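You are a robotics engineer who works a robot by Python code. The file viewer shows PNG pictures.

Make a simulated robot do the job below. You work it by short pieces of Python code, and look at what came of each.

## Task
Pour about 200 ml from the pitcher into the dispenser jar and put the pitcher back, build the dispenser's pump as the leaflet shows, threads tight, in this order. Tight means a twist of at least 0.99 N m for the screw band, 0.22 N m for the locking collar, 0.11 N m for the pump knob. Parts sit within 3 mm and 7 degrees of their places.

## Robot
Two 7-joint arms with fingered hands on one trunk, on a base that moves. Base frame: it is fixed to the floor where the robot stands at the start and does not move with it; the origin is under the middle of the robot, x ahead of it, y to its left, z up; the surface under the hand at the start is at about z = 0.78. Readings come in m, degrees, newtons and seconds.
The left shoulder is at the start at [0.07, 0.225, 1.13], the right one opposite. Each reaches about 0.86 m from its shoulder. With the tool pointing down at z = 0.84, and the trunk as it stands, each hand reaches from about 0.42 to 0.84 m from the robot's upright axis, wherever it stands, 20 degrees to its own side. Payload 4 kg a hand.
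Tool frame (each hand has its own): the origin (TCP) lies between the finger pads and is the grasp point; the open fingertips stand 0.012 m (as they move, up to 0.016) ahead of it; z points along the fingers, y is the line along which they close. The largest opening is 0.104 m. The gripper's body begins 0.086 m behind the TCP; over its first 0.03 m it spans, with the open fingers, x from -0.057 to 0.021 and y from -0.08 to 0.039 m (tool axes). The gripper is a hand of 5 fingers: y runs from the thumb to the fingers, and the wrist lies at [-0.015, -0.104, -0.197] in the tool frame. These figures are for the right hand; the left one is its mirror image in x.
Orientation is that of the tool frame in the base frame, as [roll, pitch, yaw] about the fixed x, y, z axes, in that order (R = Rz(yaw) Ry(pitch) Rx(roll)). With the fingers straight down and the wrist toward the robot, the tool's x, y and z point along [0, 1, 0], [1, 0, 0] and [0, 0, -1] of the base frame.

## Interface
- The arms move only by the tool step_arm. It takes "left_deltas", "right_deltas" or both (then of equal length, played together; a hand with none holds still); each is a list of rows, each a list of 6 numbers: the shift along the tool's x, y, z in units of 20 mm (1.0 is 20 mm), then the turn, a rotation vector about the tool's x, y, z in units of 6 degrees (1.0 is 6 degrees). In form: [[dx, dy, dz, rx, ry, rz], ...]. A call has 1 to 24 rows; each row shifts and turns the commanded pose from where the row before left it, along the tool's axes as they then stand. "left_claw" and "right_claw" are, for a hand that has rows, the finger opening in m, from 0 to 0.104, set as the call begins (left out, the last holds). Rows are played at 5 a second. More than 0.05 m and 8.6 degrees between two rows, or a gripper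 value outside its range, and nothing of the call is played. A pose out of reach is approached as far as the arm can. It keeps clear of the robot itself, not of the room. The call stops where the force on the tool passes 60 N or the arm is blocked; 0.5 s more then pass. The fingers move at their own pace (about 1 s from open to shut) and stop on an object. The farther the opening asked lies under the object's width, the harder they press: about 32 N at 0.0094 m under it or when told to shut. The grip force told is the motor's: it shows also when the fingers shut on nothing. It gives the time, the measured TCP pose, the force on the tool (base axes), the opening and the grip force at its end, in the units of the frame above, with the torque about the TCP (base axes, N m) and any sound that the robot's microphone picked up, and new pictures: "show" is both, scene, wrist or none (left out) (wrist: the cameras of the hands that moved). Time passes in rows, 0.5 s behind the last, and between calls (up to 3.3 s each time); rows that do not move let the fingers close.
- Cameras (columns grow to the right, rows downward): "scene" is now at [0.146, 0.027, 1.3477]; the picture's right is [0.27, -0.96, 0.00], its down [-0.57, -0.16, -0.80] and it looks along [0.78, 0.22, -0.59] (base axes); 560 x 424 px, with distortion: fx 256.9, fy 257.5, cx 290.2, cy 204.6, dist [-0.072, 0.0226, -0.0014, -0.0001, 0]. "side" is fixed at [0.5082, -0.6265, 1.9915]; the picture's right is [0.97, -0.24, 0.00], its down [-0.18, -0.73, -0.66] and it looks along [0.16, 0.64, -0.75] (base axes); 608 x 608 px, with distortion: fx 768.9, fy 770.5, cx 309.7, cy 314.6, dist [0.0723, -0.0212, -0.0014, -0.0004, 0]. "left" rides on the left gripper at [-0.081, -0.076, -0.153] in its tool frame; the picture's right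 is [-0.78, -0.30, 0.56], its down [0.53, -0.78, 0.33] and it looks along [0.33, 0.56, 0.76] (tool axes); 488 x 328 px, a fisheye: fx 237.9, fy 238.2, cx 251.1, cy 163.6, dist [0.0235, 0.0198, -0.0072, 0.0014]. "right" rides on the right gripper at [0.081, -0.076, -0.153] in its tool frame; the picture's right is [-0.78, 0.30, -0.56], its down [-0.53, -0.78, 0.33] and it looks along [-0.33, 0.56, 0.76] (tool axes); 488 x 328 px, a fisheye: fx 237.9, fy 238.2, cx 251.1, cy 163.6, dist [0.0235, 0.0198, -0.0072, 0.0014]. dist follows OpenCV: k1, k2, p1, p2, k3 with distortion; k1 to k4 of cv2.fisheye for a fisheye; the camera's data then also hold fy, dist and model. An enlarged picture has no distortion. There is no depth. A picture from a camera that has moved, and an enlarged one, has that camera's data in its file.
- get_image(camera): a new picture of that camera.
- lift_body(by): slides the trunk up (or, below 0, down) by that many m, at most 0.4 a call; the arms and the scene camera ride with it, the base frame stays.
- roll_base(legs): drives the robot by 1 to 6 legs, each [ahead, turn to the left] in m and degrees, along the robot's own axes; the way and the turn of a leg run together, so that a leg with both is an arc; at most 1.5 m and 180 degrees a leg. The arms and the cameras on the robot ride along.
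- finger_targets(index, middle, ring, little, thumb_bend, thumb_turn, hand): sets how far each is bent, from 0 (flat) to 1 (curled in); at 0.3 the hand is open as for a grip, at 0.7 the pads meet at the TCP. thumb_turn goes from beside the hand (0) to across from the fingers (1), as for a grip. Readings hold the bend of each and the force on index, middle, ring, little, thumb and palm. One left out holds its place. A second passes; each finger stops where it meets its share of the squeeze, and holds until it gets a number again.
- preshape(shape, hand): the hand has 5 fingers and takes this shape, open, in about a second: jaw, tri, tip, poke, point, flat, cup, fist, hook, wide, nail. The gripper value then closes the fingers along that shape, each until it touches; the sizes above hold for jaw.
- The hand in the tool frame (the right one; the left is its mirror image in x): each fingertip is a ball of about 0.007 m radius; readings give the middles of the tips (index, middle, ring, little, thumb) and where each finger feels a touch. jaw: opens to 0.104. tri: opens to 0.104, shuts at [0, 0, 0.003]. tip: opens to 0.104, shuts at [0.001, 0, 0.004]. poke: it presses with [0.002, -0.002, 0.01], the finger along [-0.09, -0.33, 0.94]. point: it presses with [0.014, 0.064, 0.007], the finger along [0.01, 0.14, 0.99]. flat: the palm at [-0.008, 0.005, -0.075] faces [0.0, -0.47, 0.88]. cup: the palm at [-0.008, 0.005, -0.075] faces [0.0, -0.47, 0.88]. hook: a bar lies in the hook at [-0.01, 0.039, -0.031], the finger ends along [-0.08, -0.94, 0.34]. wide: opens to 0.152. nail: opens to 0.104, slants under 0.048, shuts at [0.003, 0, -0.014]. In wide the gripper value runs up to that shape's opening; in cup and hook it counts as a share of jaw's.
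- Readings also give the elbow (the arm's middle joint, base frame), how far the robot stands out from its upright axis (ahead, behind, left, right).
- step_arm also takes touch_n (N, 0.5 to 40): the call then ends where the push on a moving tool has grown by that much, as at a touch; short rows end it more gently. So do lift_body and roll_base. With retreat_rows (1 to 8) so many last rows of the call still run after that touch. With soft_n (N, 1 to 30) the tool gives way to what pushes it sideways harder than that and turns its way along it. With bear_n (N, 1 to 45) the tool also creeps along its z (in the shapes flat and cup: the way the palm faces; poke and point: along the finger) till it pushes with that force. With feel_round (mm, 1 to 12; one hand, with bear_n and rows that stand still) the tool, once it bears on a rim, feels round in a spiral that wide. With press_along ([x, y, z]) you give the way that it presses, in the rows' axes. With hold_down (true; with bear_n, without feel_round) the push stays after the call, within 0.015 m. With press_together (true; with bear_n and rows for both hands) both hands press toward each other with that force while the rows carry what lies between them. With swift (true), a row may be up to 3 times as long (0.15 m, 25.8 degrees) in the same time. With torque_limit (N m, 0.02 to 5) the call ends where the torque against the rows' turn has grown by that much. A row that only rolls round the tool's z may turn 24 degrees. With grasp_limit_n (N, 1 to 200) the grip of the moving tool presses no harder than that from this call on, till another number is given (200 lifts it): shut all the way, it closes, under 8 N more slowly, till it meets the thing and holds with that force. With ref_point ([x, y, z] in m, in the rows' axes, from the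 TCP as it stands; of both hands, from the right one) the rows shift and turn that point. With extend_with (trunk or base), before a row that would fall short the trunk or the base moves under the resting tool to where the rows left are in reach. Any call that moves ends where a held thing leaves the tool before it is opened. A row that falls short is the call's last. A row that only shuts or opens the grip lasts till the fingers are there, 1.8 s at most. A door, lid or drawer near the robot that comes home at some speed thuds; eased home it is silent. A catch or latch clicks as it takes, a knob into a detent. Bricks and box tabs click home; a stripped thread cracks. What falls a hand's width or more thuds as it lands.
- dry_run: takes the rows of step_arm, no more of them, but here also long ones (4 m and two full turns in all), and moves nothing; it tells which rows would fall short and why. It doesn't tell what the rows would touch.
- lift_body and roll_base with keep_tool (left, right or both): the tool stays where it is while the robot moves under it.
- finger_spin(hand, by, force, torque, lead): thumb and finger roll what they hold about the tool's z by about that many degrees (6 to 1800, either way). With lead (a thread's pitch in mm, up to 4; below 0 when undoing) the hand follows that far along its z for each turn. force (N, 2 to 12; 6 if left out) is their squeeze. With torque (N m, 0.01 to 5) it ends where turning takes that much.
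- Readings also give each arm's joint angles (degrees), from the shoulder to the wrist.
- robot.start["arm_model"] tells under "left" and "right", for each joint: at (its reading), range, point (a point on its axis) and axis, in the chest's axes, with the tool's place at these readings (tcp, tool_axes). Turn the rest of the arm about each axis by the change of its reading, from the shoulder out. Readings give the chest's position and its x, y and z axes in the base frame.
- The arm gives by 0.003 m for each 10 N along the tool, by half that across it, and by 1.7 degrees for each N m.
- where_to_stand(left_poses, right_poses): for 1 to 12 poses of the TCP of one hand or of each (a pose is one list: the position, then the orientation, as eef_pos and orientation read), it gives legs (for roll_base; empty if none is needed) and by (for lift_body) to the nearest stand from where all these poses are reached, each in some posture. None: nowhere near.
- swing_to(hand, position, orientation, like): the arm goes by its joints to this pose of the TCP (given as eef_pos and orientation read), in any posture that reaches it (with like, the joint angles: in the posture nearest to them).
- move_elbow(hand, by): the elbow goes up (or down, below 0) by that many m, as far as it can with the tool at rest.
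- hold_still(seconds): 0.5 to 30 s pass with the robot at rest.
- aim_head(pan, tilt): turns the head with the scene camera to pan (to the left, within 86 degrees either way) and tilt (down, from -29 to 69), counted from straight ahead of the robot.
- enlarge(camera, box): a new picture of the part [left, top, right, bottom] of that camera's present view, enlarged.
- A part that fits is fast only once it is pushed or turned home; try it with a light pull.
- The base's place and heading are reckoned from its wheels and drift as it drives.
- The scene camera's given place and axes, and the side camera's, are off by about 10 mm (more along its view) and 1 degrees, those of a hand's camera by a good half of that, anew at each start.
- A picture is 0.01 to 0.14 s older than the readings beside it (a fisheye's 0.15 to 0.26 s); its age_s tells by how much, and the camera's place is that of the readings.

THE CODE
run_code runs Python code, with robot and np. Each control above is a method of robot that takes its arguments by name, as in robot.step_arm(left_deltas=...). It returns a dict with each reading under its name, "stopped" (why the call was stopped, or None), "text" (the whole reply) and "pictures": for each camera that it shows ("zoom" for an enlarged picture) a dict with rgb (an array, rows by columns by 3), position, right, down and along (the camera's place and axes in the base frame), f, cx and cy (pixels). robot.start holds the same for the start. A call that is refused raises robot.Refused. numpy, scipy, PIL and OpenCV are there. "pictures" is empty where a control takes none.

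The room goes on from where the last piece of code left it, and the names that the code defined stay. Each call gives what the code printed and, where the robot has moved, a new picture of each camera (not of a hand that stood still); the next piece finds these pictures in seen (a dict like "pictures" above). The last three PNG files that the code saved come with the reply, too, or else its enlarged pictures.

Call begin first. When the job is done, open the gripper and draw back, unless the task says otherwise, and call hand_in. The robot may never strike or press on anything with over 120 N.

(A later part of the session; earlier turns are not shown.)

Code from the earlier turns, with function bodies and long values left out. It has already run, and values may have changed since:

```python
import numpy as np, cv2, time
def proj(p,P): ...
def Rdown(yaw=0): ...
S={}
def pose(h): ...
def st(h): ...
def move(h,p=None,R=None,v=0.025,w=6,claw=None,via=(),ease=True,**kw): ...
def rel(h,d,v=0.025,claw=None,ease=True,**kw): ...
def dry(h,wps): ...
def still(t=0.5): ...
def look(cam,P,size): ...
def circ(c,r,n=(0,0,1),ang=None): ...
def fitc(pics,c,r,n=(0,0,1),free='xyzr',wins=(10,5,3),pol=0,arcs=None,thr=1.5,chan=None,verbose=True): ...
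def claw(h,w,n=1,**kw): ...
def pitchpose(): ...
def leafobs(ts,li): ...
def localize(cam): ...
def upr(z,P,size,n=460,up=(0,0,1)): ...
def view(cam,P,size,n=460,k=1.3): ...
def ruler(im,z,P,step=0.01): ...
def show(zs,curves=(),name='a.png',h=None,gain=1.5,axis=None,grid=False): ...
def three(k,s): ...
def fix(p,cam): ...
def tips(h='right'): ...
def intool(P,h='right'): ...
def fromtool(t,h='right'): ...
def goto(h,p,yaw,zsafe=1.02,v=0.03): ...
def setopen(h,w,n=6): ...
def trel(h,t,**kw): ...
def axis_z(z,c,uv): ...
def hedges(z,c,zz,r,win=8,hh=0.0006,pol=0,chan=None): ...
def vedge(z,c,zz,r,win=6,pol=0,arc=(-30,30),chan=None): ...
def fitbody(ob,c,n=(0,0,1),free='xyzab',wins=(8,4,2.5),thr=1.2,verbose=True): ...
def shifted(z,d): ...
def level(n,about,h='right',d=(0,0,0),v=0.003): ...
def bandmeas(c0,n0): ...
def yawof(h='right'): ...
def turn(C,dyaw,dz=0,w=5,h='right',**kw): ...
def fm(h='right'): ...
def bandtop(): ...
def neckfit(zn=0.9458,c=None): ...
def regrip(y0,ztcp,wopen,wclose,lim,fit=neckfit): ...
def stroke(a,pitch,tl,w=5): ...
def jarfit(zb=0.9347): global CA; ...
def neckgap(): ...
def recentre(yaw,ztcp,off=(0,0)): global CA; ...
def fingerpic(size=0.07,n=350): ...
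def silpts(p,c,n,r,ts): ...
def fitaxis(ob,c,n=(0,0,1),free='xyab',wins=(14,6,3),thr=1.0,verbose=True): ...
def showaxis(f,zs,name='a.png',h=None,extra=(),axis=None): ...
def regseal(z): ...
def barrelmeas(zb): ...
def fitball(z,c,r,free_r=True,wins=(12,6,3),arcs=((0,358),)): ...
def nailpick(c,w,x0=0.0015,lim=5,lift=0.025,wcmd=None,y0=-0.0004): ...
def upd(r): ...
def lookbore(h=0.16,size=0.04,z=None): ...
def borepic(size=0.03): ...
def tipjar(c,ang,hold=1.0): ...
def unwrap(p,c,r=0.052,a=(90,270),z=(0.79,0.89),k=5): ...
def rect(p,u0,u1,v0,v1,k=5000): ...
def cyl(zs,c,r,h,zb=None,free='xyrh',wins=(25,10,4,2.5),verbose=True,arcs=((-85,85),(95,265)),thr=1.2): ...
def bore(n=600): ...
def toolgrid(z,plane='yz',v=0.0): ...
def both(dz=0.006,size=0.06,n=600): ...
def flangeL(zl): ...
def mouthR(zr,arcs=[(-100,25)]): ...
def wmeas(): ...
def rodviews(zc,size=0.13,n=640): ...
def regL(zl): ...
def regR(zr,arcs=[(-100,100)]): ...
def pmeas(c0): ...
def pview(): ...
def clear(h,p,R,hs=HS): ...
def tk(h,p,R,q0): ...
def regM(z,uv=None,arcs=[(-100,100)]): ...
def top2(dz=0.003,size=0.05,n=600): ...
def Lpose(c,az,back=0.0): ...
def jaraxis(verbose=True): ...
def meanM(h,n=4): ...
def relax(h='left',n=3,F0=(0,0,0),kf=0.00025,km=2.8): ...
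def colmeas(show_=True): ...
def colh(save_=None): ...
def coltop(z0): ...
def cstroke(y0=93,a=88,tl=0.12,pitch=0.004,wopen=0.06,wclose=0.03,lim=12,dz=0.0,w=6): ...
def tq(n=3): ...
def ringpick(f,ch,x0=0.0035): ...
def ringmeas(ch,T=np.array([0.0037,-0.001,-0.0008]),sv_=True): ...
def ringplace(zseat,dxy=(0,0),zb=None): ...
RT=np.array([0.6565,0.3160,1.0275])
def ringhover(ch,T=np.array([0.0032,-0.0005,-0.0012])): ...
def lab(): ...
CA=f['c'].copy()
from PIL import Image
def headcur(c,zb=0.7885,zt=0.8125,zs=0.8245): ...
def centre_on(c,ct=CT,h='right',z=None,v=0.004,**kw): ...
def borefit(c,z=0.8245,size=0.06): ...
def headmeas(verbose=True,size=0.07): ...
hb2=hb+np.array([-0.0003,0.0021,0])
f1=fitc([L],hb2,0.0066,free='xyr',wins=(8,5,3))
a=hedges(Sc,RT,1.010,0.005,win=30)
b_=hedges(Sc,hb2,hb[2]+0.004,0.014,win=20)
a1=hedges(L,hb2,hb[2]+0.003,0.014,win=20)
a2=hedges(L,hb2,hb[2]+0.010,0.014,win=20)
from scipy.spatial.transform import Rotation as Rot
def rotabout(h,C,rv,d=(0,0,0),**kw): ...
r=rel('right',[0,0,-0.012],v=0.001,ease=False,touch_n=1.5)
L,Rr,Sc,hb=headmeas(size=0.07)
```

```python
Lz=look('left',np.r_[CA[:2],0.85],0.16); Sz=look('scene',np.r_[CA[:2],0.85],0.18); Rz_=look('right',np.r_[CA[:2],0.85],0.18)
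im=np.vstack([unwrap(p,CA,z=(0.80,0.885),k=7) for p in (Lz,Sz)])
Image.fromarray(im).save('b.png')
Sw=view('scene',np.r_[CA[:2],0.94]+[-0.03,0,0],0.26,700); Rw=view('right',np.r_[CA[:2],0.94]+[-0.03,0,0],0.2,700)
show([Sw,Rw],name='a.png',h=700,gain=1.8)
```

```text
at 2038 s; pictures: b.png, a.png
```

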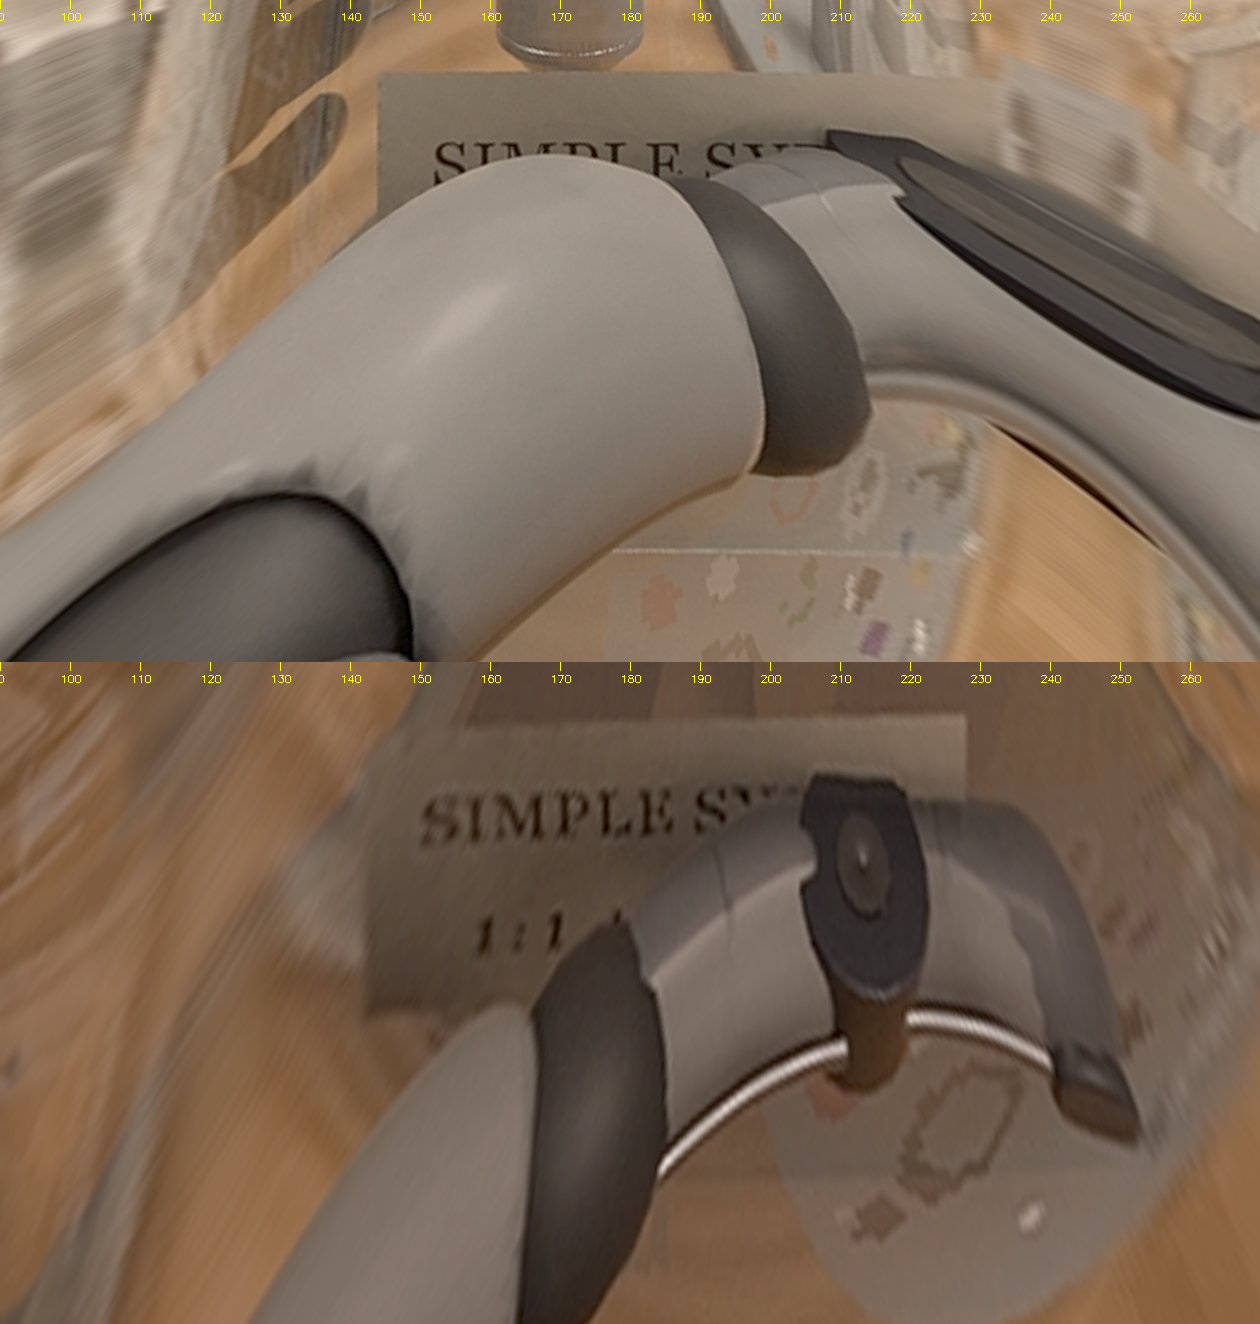

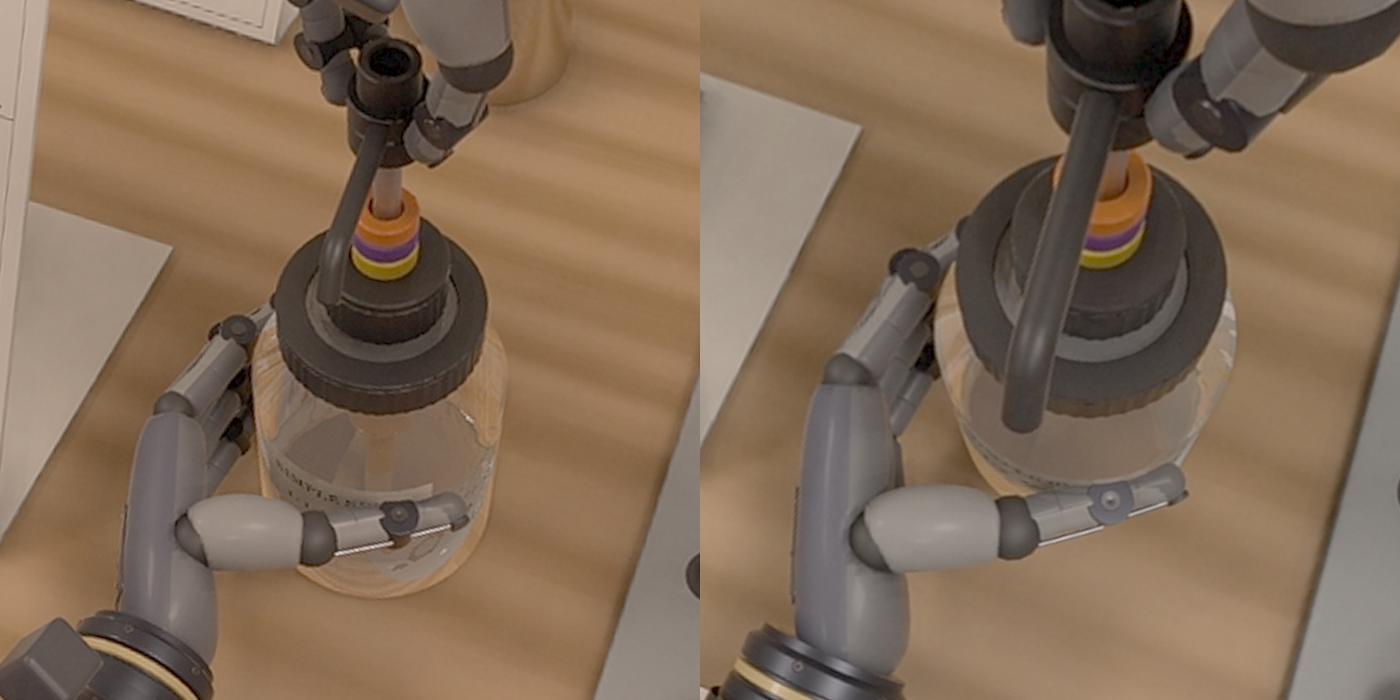

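```python
def spoutaz(p,c,zc,rs=(0.022,0.03,0.038,0.046),a0=186,win=14):
    # centre line of the tube at height zc, from its two edges
    out=[]
    for r in rs:
        A=np.radians(np.linspace(a0-np.degrees(0.011/r),a0+np.degrees(0.011/r),111))
        P=np.c_[c[0]+r*np.cos(A),c[1]+r*np.sin(A),np.full(len(A),zc)]
        out.append(P)
    return out
def plan(p,c,z,half=0.085,k=8000):
    n=int(2*half*k/2); xs=np.linspace(half*0.3,-half,int(half*1.3*k)); ys=np.linspace(half*0.45,-half*0.45,int(half*0.9*k))
    Y,X=np.meshgrid(ys,xs); P=np.stack([c[0]+X,c[1]+Y,np.full(X.shape,z)],-1); uv=proj(p,P.reshape(-1,3)).reshape(*X.shape,2).astype(np.float32)
    im=cv2.remap(p['rgb'],uv[...,0],uv[...,1],cv2.INTER_CUBIC); im=np.ascontiguousarray((255*(im/255.)**(1/1.9)).astype(np.uint8))
    o=np.array([half*0.45*k,half*0.3*k])
    for a in range(175,201,5):
        d=np.array([-np.sin(np.radians(a)),-np.cos(np.radians(a))]); 
        for r in np.arange(0.015,0.08,0.003): cv2.circle(im,tuple(np.round(o+d*r*k).astype(int).tolist()),1,(255,255,0),-1)
        cv2.putText(im,str(a),tuple(np.round(o+d*0.082*k-[10,0]).astype(int).tolist()),0,0.4,(255,255,0),1)
    cv2.circle(im,tuple(o.astype(int).tolist()),int(0.014*k),(0,255,0),1)
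    return im
zsp=pose('right')[0][2]-0.0192+0.018
Sz=look('scene',np.r_[RT[:2],zsp]+[-0.03,0,0],0.14); Rz_=look('right',np.r_[RT[:2],zsp]+[-0.03,0,0],0.14)
Image.fromarray(np.hstack([plan(Sz,RT,zsp),plan(Rz_,RT,zsp)])).save('a.png')
```

```text
at 2038 s; pictures: a.png
```

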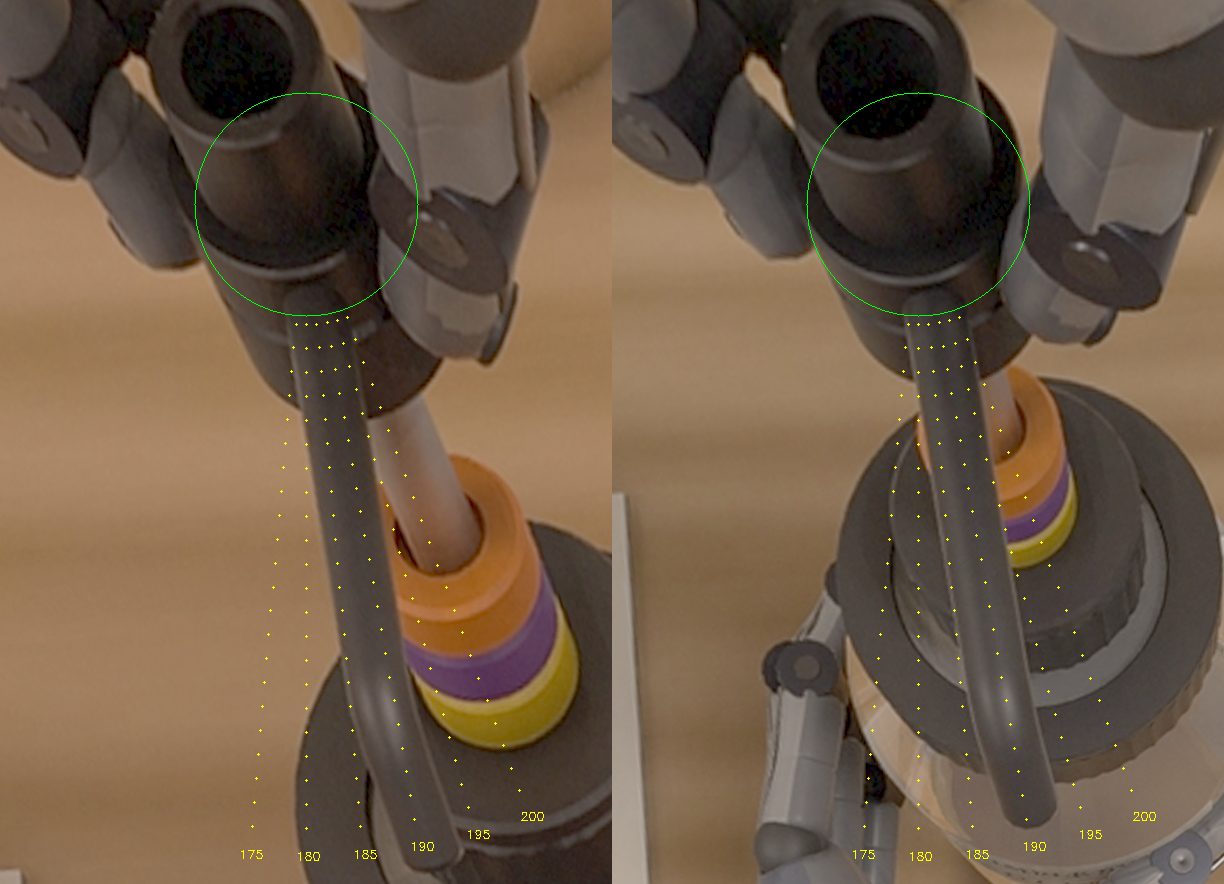

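```python
C=np.r_[RT[:2],pose('right')[0][2]]
rotabout('right',C+[0.001,0,0],[0,0,-2.5],v=0.002,w=1.5); still(); fm()
for i in range(6):
    r=rel('right',[0,0,-0.002],v=0.001,ease=False,touch_n=4); still(); print(np.round(pose('right')[0],4),S['right_mean force'],S['right_finger forces'],r['stopped'] and 'STOP',r.get('sound'))
L,Rr,Sc,hb=headmeas(size=0.09); show([L,Rr,Sc],name='a.png',h=520,gain=2.0)
```

```text
r yaw 59.7 z 1.0436 F [-0.1, 0.2, -0.2] M [-0.06, 0.03, -0.01] g 8.7 ff [5.4, 3.7, 0.0, 0.1, 7.5, 0.0] | L F [1.1, 0.9, -7.6] M [-0.06, -0.13, 0.02]
[0.6576 0.3156 1.0416] [0.13, -0.15, 2.46] [7.3, 4.4, 0.1, 0.0, 11.0, 0.0] None None
[0.6582 0.3145 1.0401] [-0.07, 0.27, 3.68] [7.4, 4.6, 0.0, 0.1, 11.6, 0.0] None None
[0.6571 0.3152 1.0383] [0.24, -0.11, 3.52] [7.9, 4.7, 0.0, 0.0, 11.6, 0.0] None None
[0.6578 0.3149 1.0376] [-0.23, -0.29, 5.21] [8.2, 4.6, 0.0, 0.0, 12.0, 0.0] None None
[0.657  0.3157 1.0379] [-0.02, -0.54, 8.4] [8.3, 4.9, 0.0, 0.0, 12.7, 0.0] None None
[0.6569 0.317  1.0351] [-0.19, -0.43, 9.65] [8.2, 5.1, 0.0, 0.1, 13.1, 0.0] None None
at 2049 s; pictures: scene, right, side, a.png
```

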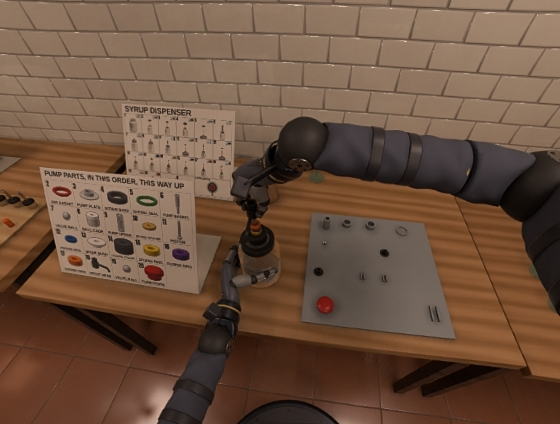

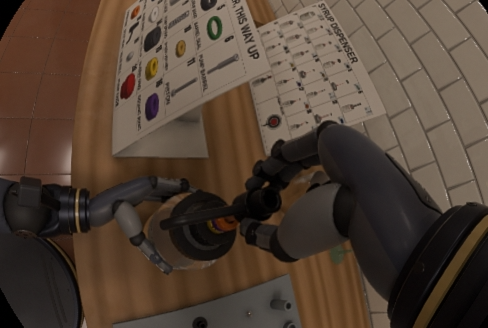

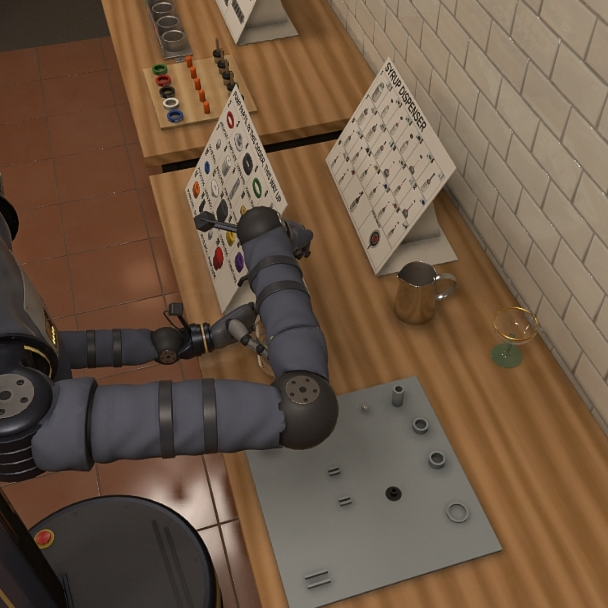

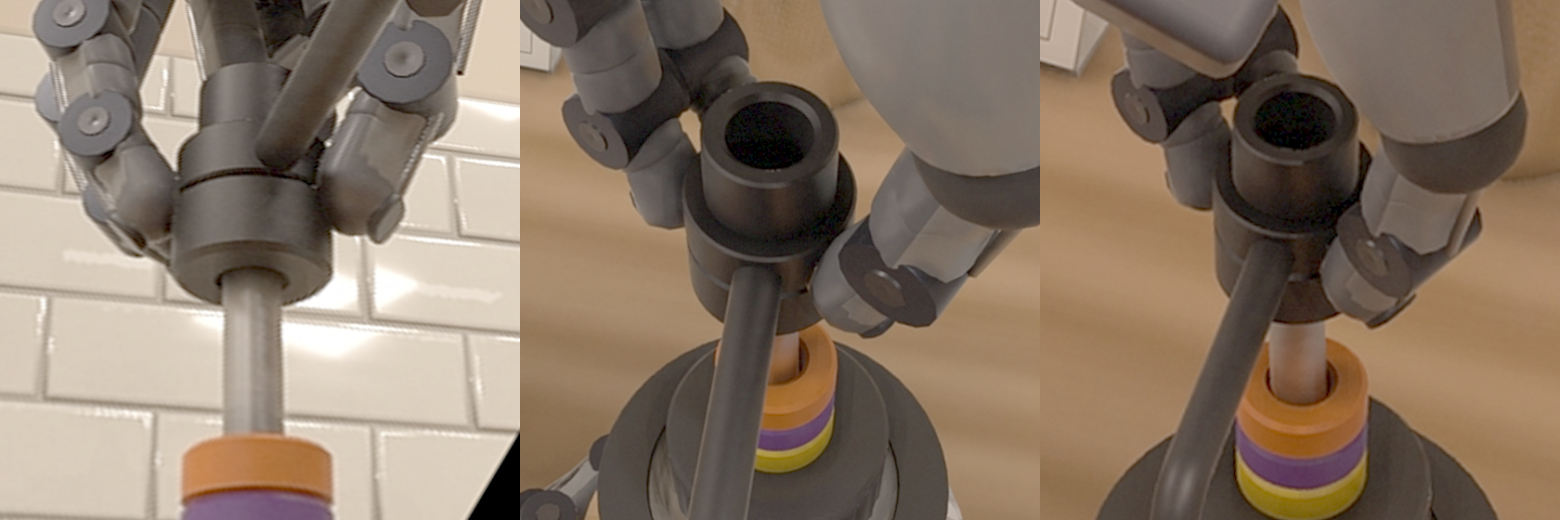

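```python
def headz(z0=None,showit=False):
    z0=z0 or pose('right')[0][2]-0.0185
    L=view('left',np.r_[RT[:2],z0],0.05,560)
    o=hedges(L,RT,z0+0.005,0.014,win=25); c=RT+o[0]*o[2]
    v=vedge(L,c,z0+0.001,0.014,win=40,arc=(150,210))
    return L,c,v
L,c,v=headz(); print(c,v)
z0=pose('right')[0][2]-0.0185
f=fitc([L],np.r_[c[:2],z0],0.0128,free='z',wins=(25,10,5),arcs=[(-50,-25),(20,50)])
show([L],[f['P'],circ(np.r_[c[:2],z0],0.0128)],name='a.png',h=560,gain=2)
```

```text
[0.6569 0.3181 1.0275] 1.0184435074849574
circle c [0.6569 0.3181 1.0175] r 12.80 tilt [0. 0.] inl 16/29 med 0.28
at 2049 s; pictures: a.png
```

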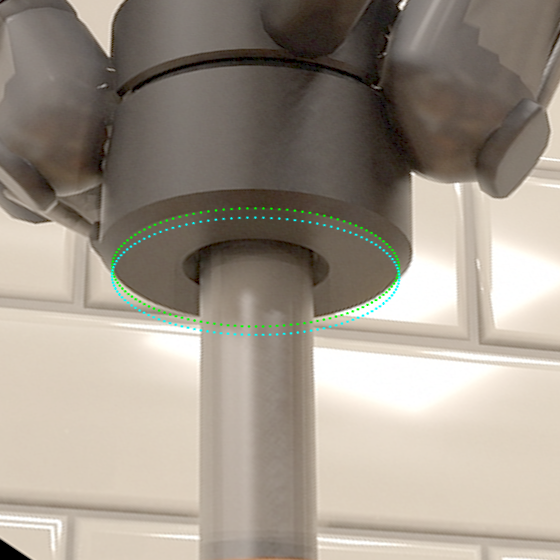

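```python
def pushstep(dz,xy=(0.6575,0.3152),tn=8):
    p=pose('right')[0]; d=np.r_[np.clip(np.array(xy)-p[:2],-0.0007,0.0007)*0.7,dz]
    r=rel('right',d,v=0.001,ease=False,touch_n=tn); snd=[l for l in r['text'].split('\n') if 'sound' in l.lower() or 'click' in l.lower()]; still()
    L,c,v=headz(z0=HZ[0]+0.6*dz); HZ[0]=v-0.001
    print(np.round(pose('right')[0],4),'F',S['right_mean force'],'head z %.4f y %.4f'%(v,c[1]),S['right_finger forces'][:2],r['stopped'] and 'STOP',snd); return L
HZ=[1.0175]
Ls=[pushstep(-0.002) for i in range(3)]
show(Ls,name='a.png',h=500,gain=2)
```

```text
[0.6566 0.3146 1.0354] F [-0.32, 0.22, 11.45] head z 1.0177 y 0.3175 [8.2, 5.2] None []
[0.6587 0.3155 1.0333] F [-0.07, -0.9, 13.28] head z 1.0171 y 0.3180 [8.3, 5.2] None []
HEARD: snap
[0.6569 0.3154 1.0301] F [0.27, -0.84, 10.18] head z 1.0191 y 0.3178 [8.1, 5.2] None []
at 2053 s; pictures: scene, right, side, a.png
```

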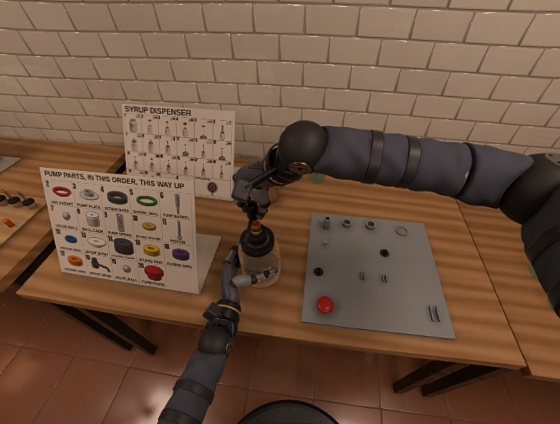

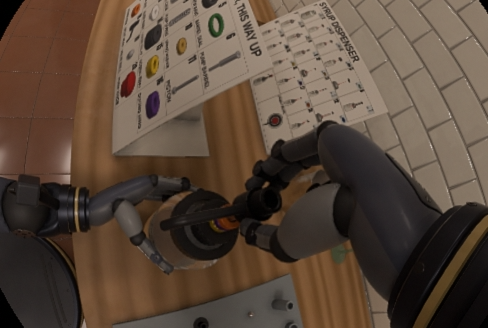

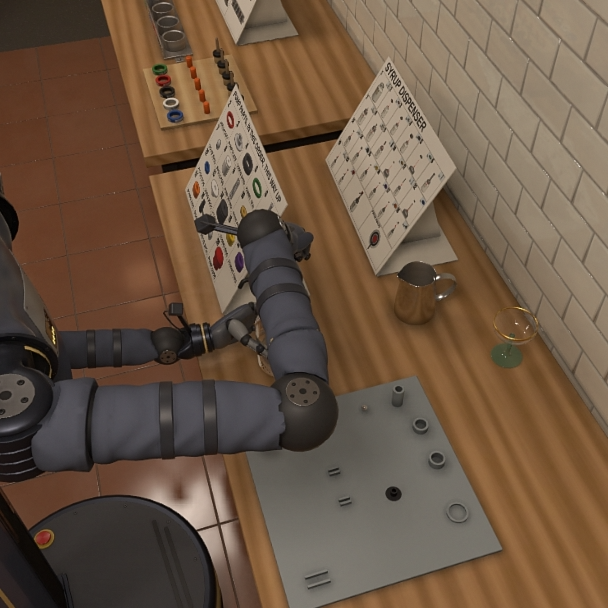

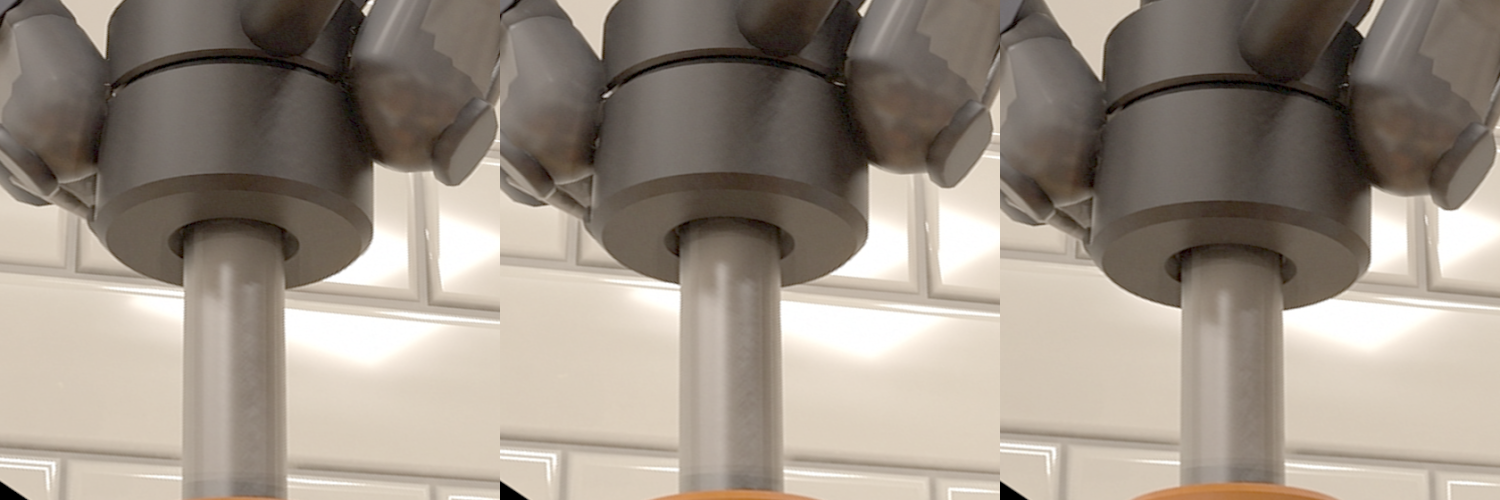

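```python
HZ=[1.0140]
Ls=[pushstep(-0.002)]
for i in range(4): Ls.append(pushstep(0.002,tn=10))
show([Ls[0],Ls[2],Ls[4]],name='a.png',h=500,gain=2)
```

```text
[0.6589 0.3147 1.03  ] F [0.36, -0.61, 12.66] head z 1.0135 y 0.3177 [8.3, 5.2] None []
[0.6576 0.3151 1.0305] F [-0.11, -0.64, 9.67] head z 1.0136 y 0.3178 [7.5, 2.8] None []
[0.658  0.3149 1.031 ] F [-0.14, -0.47, 7.24] head z 1.0136 y 0.3177 [7.4, 2.6] None []
[0.658  0.3144 1.0308] F [-0.08, 0.16, 3.27] head z 1.0138 y 0.3173 [8.6, 4.7] None []
[0.6567 0.3141 1.0305] F [-0.08, -0.53, -0.21] head z 1.0136 y 0.3168 [8.1, 4.4] None []
at 2060 s; pictures: scene, side, a.png
```

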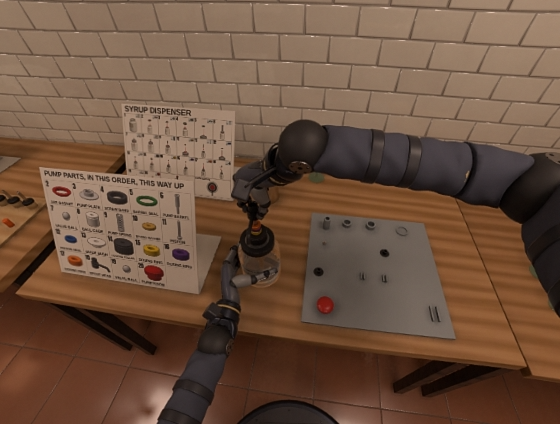

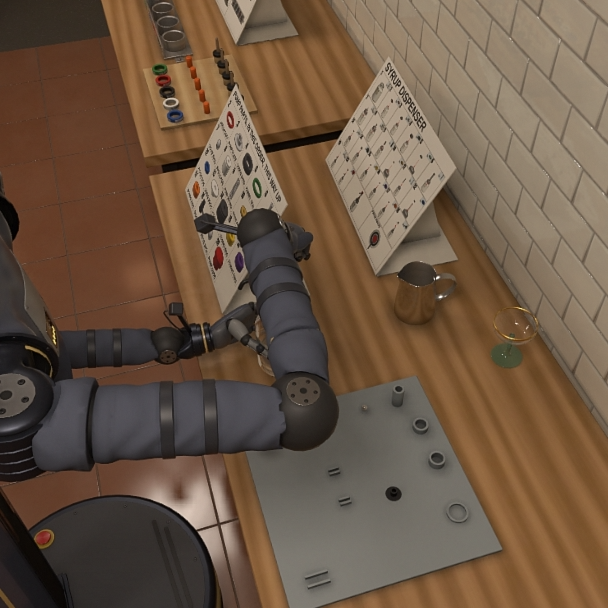

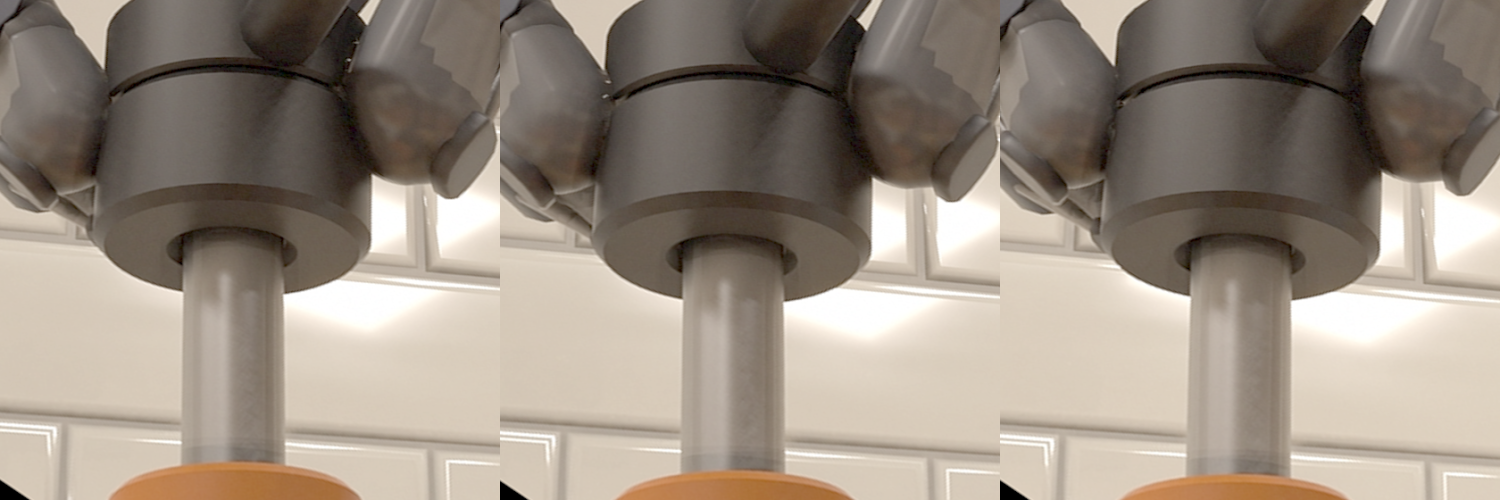

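```python
HZ=[1.0126]
Ls=[pushstep(0.0015,xy=(0.6573,0.3148),tn=3)]
Ls.append(pushstep(0.001,xy=(0.6573,0.3148),tn=2))
show(Ls,name='a.png',h=500,gain=2)
```

```text
[0.6575 0.3163 1.0307] F [-0.39, -0.68, -0.93] head z 1.0147 y 0.3177 [7.5, 4.5] None []
[0.657  0.3141 1.0318] F [-0.2, -0.39, -1.8] head z 1.0146 y 0.3168 [6.7, 3.9] None []
at 2063 s; pictures: scene, side, a.png
```

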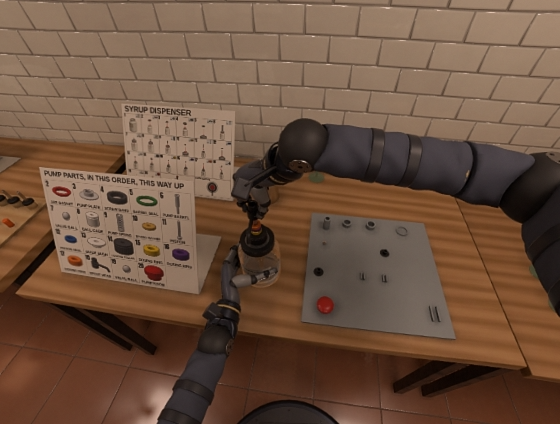

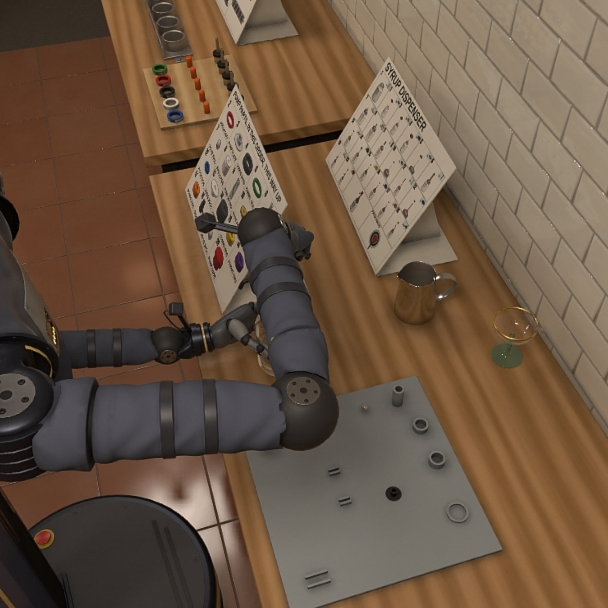

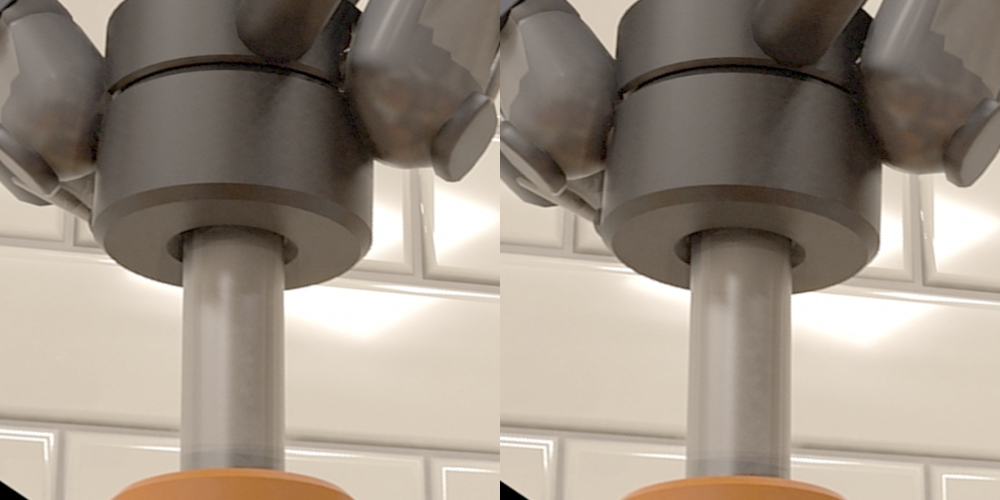

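```python
pushstep(-0.002,xy=(0.6573,0.3148),tn=4); pushstep(-0.001,xy=(0.6573,0.3148),tn=4)
def spaz(z=None):
    zsp=1.0128+0.018 if z is None else z
    Sz=look('scene',np.r_[RT[:2],zsp]+[-0.03,0,0],0.14); Rz_=look('right',np.r_[RT[:2],zsp]+[-0.03,0,0],0.14)
    return plan(Sz,RT,zsp),plan(Rz_,RT,zsp)
print('M0',tq(4),yawof()); p0=spaz()
C=fromtool([0.0003,0.002,0])
for a in (-3,-3):
    r=rotabout('right',C,[0,0,a],v=0.002,w=1.5,torque_limit=0.12); print(r['stopped'],'yaw %.1f'%yawof(),tq(4),S['right_mean force'])
p1=spaz()
Image.fromarray(np.hstack([p0[0],p1[0]])).save('a.png')
```

```text
[0.6577 0.3155 1.0312] F [-0.66, -0.52, 0.13] head z 1.0143 y 0.3179 [6.6, 4.0] None []
[0.657  0.3146 1.0305] F [0.09, -0.78, 0.59] head z 1.0140 y 0.3178 [6.9, 3.9] None []
M0 [-0.0025 -0.0325] 59.57643364107231
None yaw 56.5 [-0.0025 -0.0025] [0.12, 0.07, 2.16]
None yaw 53.8 [-0.01   -0.0075] [-0.14, 0.4, 1.29]
at 2074 s; pictures: scene, right, side, a.png
```

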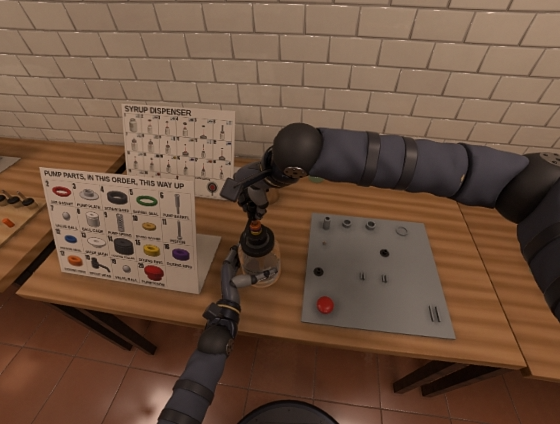

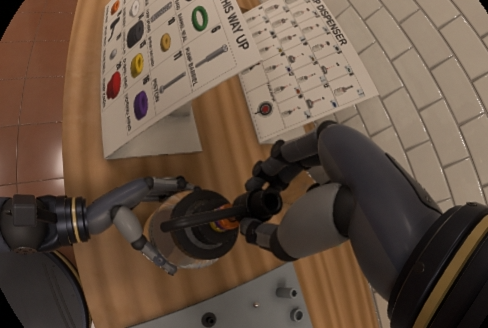

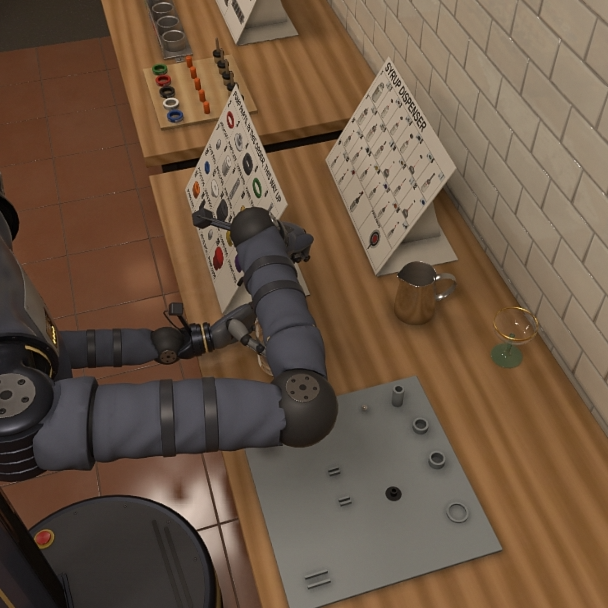

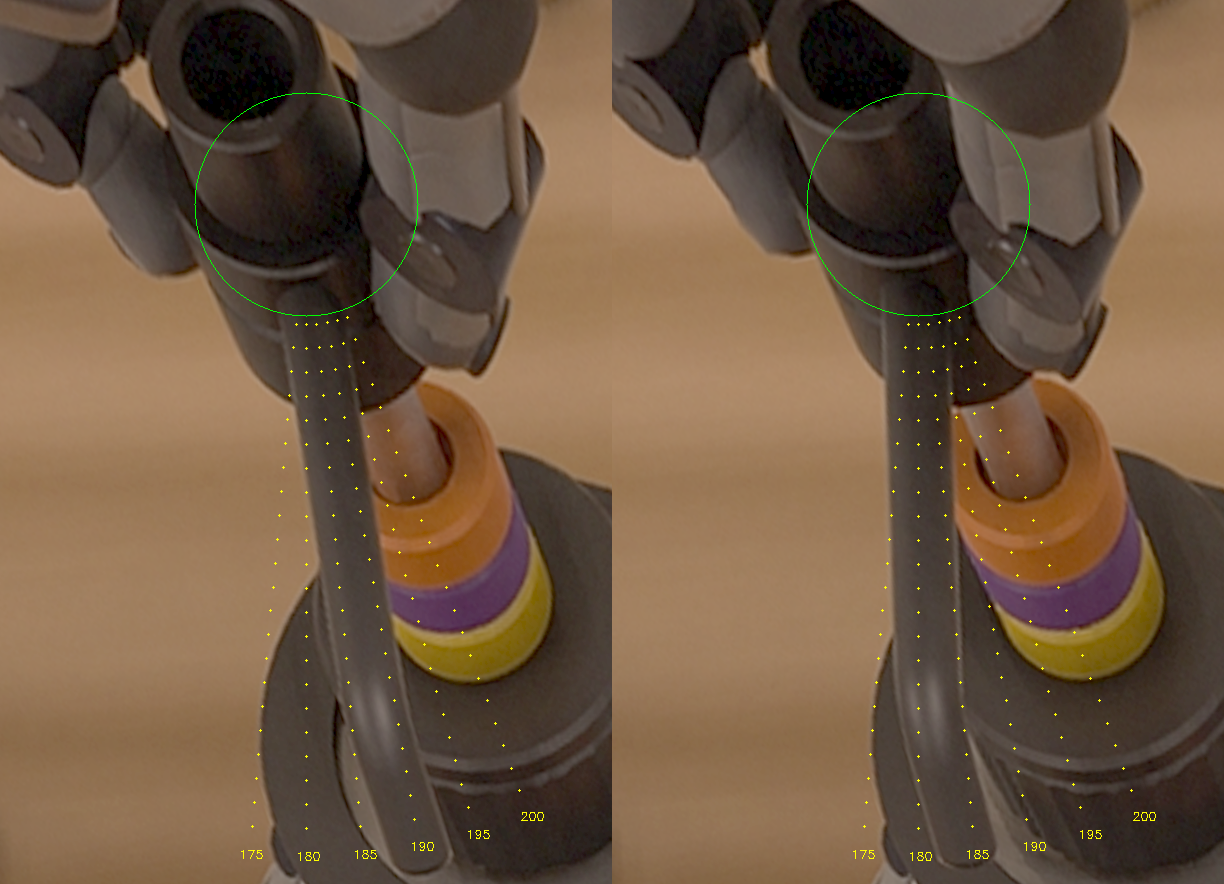

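```python
C=fromtool([0.0003,0.002,0])
rotabout('right',C,[0,0,4.3],v=0.002,w=1.5); still(); fm()
claw('right',0.028,4); claw('right',0.046,4); still(); st('right')
p0=spaz()
r=rel('right',[0,0,0.055],v=0.008,touch_n=2.5); print(r['stopped']); still()
p1=spaz()
Image.fromarray(np.hstack([p0[0],p1[1]])).save('a.png')
L=view('left',RT,0.09,560); show([L],name='b.png',h=560,gain=2)
```

```text
r yaw 57.8 z 1.0304 F [0.5, 0.6, 1.9] M [-0.03, 0.0, 0.0] g 12.0 ff [6.8, 2.9, 0.1, 0.0, 9.5, 0.0] | L F [-1.2, -0.4, -8.4] M [-0.09, -0.12, 0.02]
right pos [0.6571, 0.3149, 1.0304] rpy [178.4, -0.9, 147.8] F [-0.3, 0.5, -0.6] M [0.02, 0.0, 0.02] w 0.0454 g 0.3 ff [0.1, 0.1, 0.0, 0.0, 0.0, 0.0] q [83.0, 20.0, -86.0, 102.1, 61.1, -61.0, 39.8] t 2078.8
None
at 2082 s; pictures: scene, right, side, a.png, b.png
```

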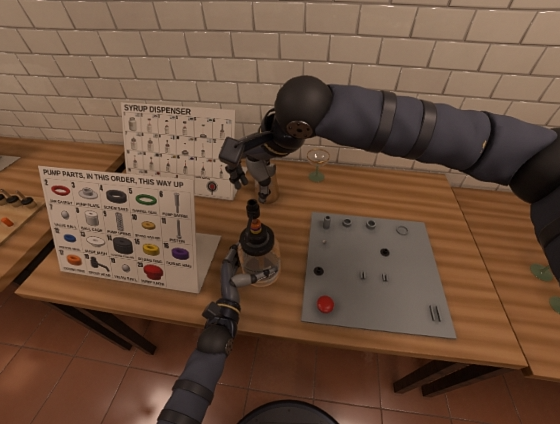

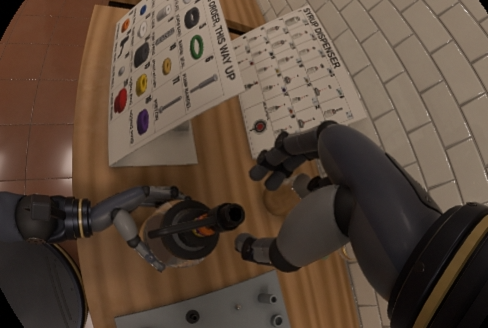

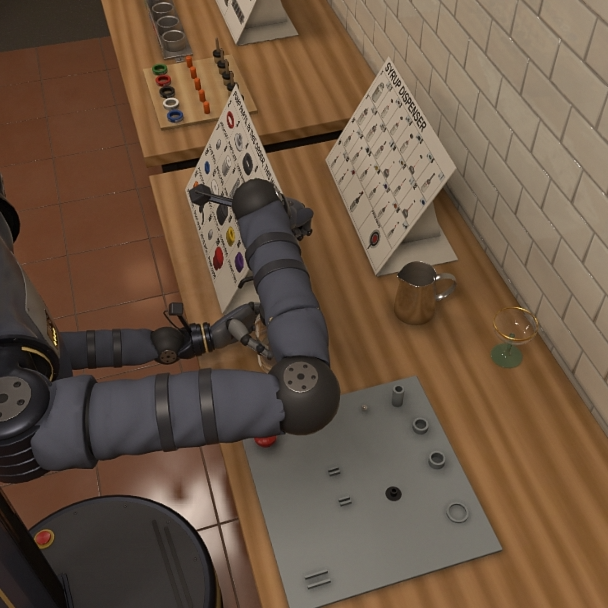

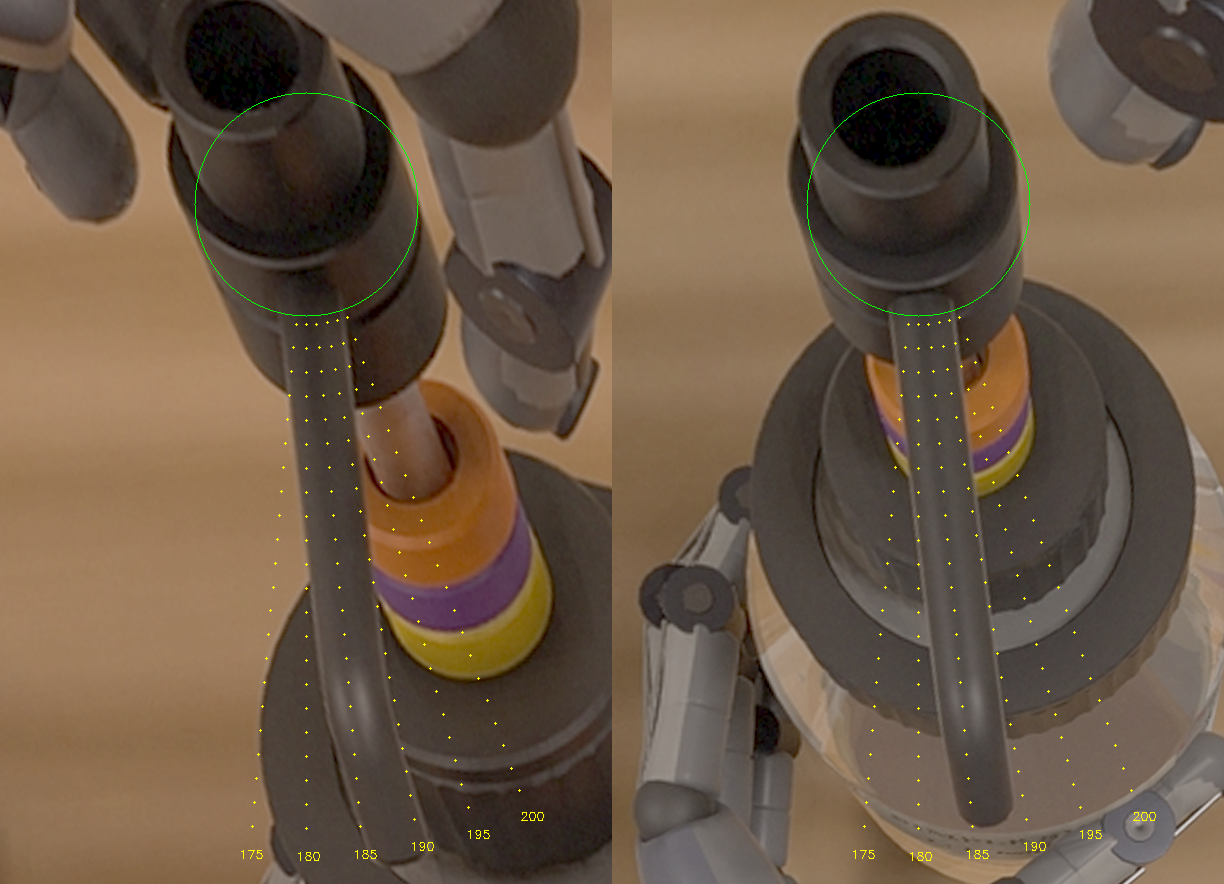

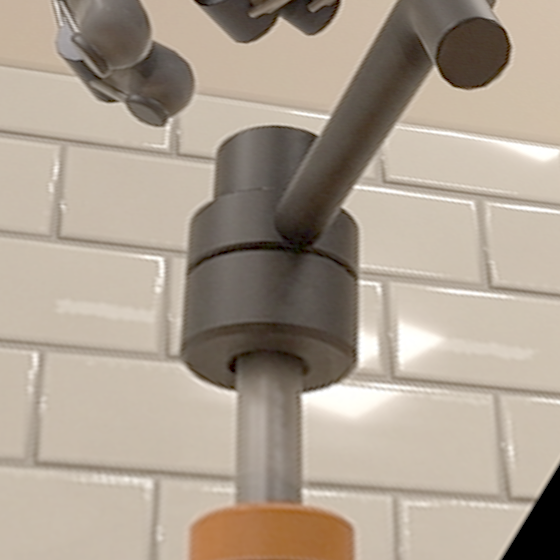

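```python
HT=np.r_[RT[:2],1.049]
pr=look('right',HT,0.05); g=fitc([pr],HT,0.0068,free='xyr',wins=(20,8,3))
ps=look('scene',HT,0.06); g2=fitc([ps],HT,0.0068,free='xyr',wins=(14,6,3))
L=view('left',HT-[0,0,0.004],0.05,560); o=hedges(L,HT,1.043,0.0106,win=20); print(o)
show([pr,ps,L],[g['P'],g2['P'],circ(HT-[0,0,0.001],0.0106)],name='a.png',h=520,gain=2)
HT_r=g['c'].copy(); HT_s=g2['c'].copy()
cB=np.array([0.7773,0.1565,0.7945])
print(dry('right',[(np.array([0.70,0.22,1.10]),Rdown(58)),(np.array([0.7773,0.1565,1.0]),Rdown(50)),(np.array([0.7773,0.1565,0.78]),Rdown(50))]))
```

```text
circle c [0.6576 0.3168 1.049 ] r 6.83 tilt [0. 0.] inl 180/180 med 0.27
circle c [0.6587 0.3171 1.049 ] r 6.82 tilt [0. 0.] inl 180/180 med 0.24
(np.float64(0.00028806790977515417), np.float64(0.01132897391056784), array([-0.1681, -0.9858,  0.    ]))
every row is in reach
right fingertips at the last pose, as now bent (base frame): [[0.791, 0.185, 0.776], [0.804, 0.174, 0.777], [0.793, 0.135, 0.835], [0.801, 0.127, 0.842], [0.758, 0.133, 0.777]]
at 2082 s; pictures: scene, side, a.png
```

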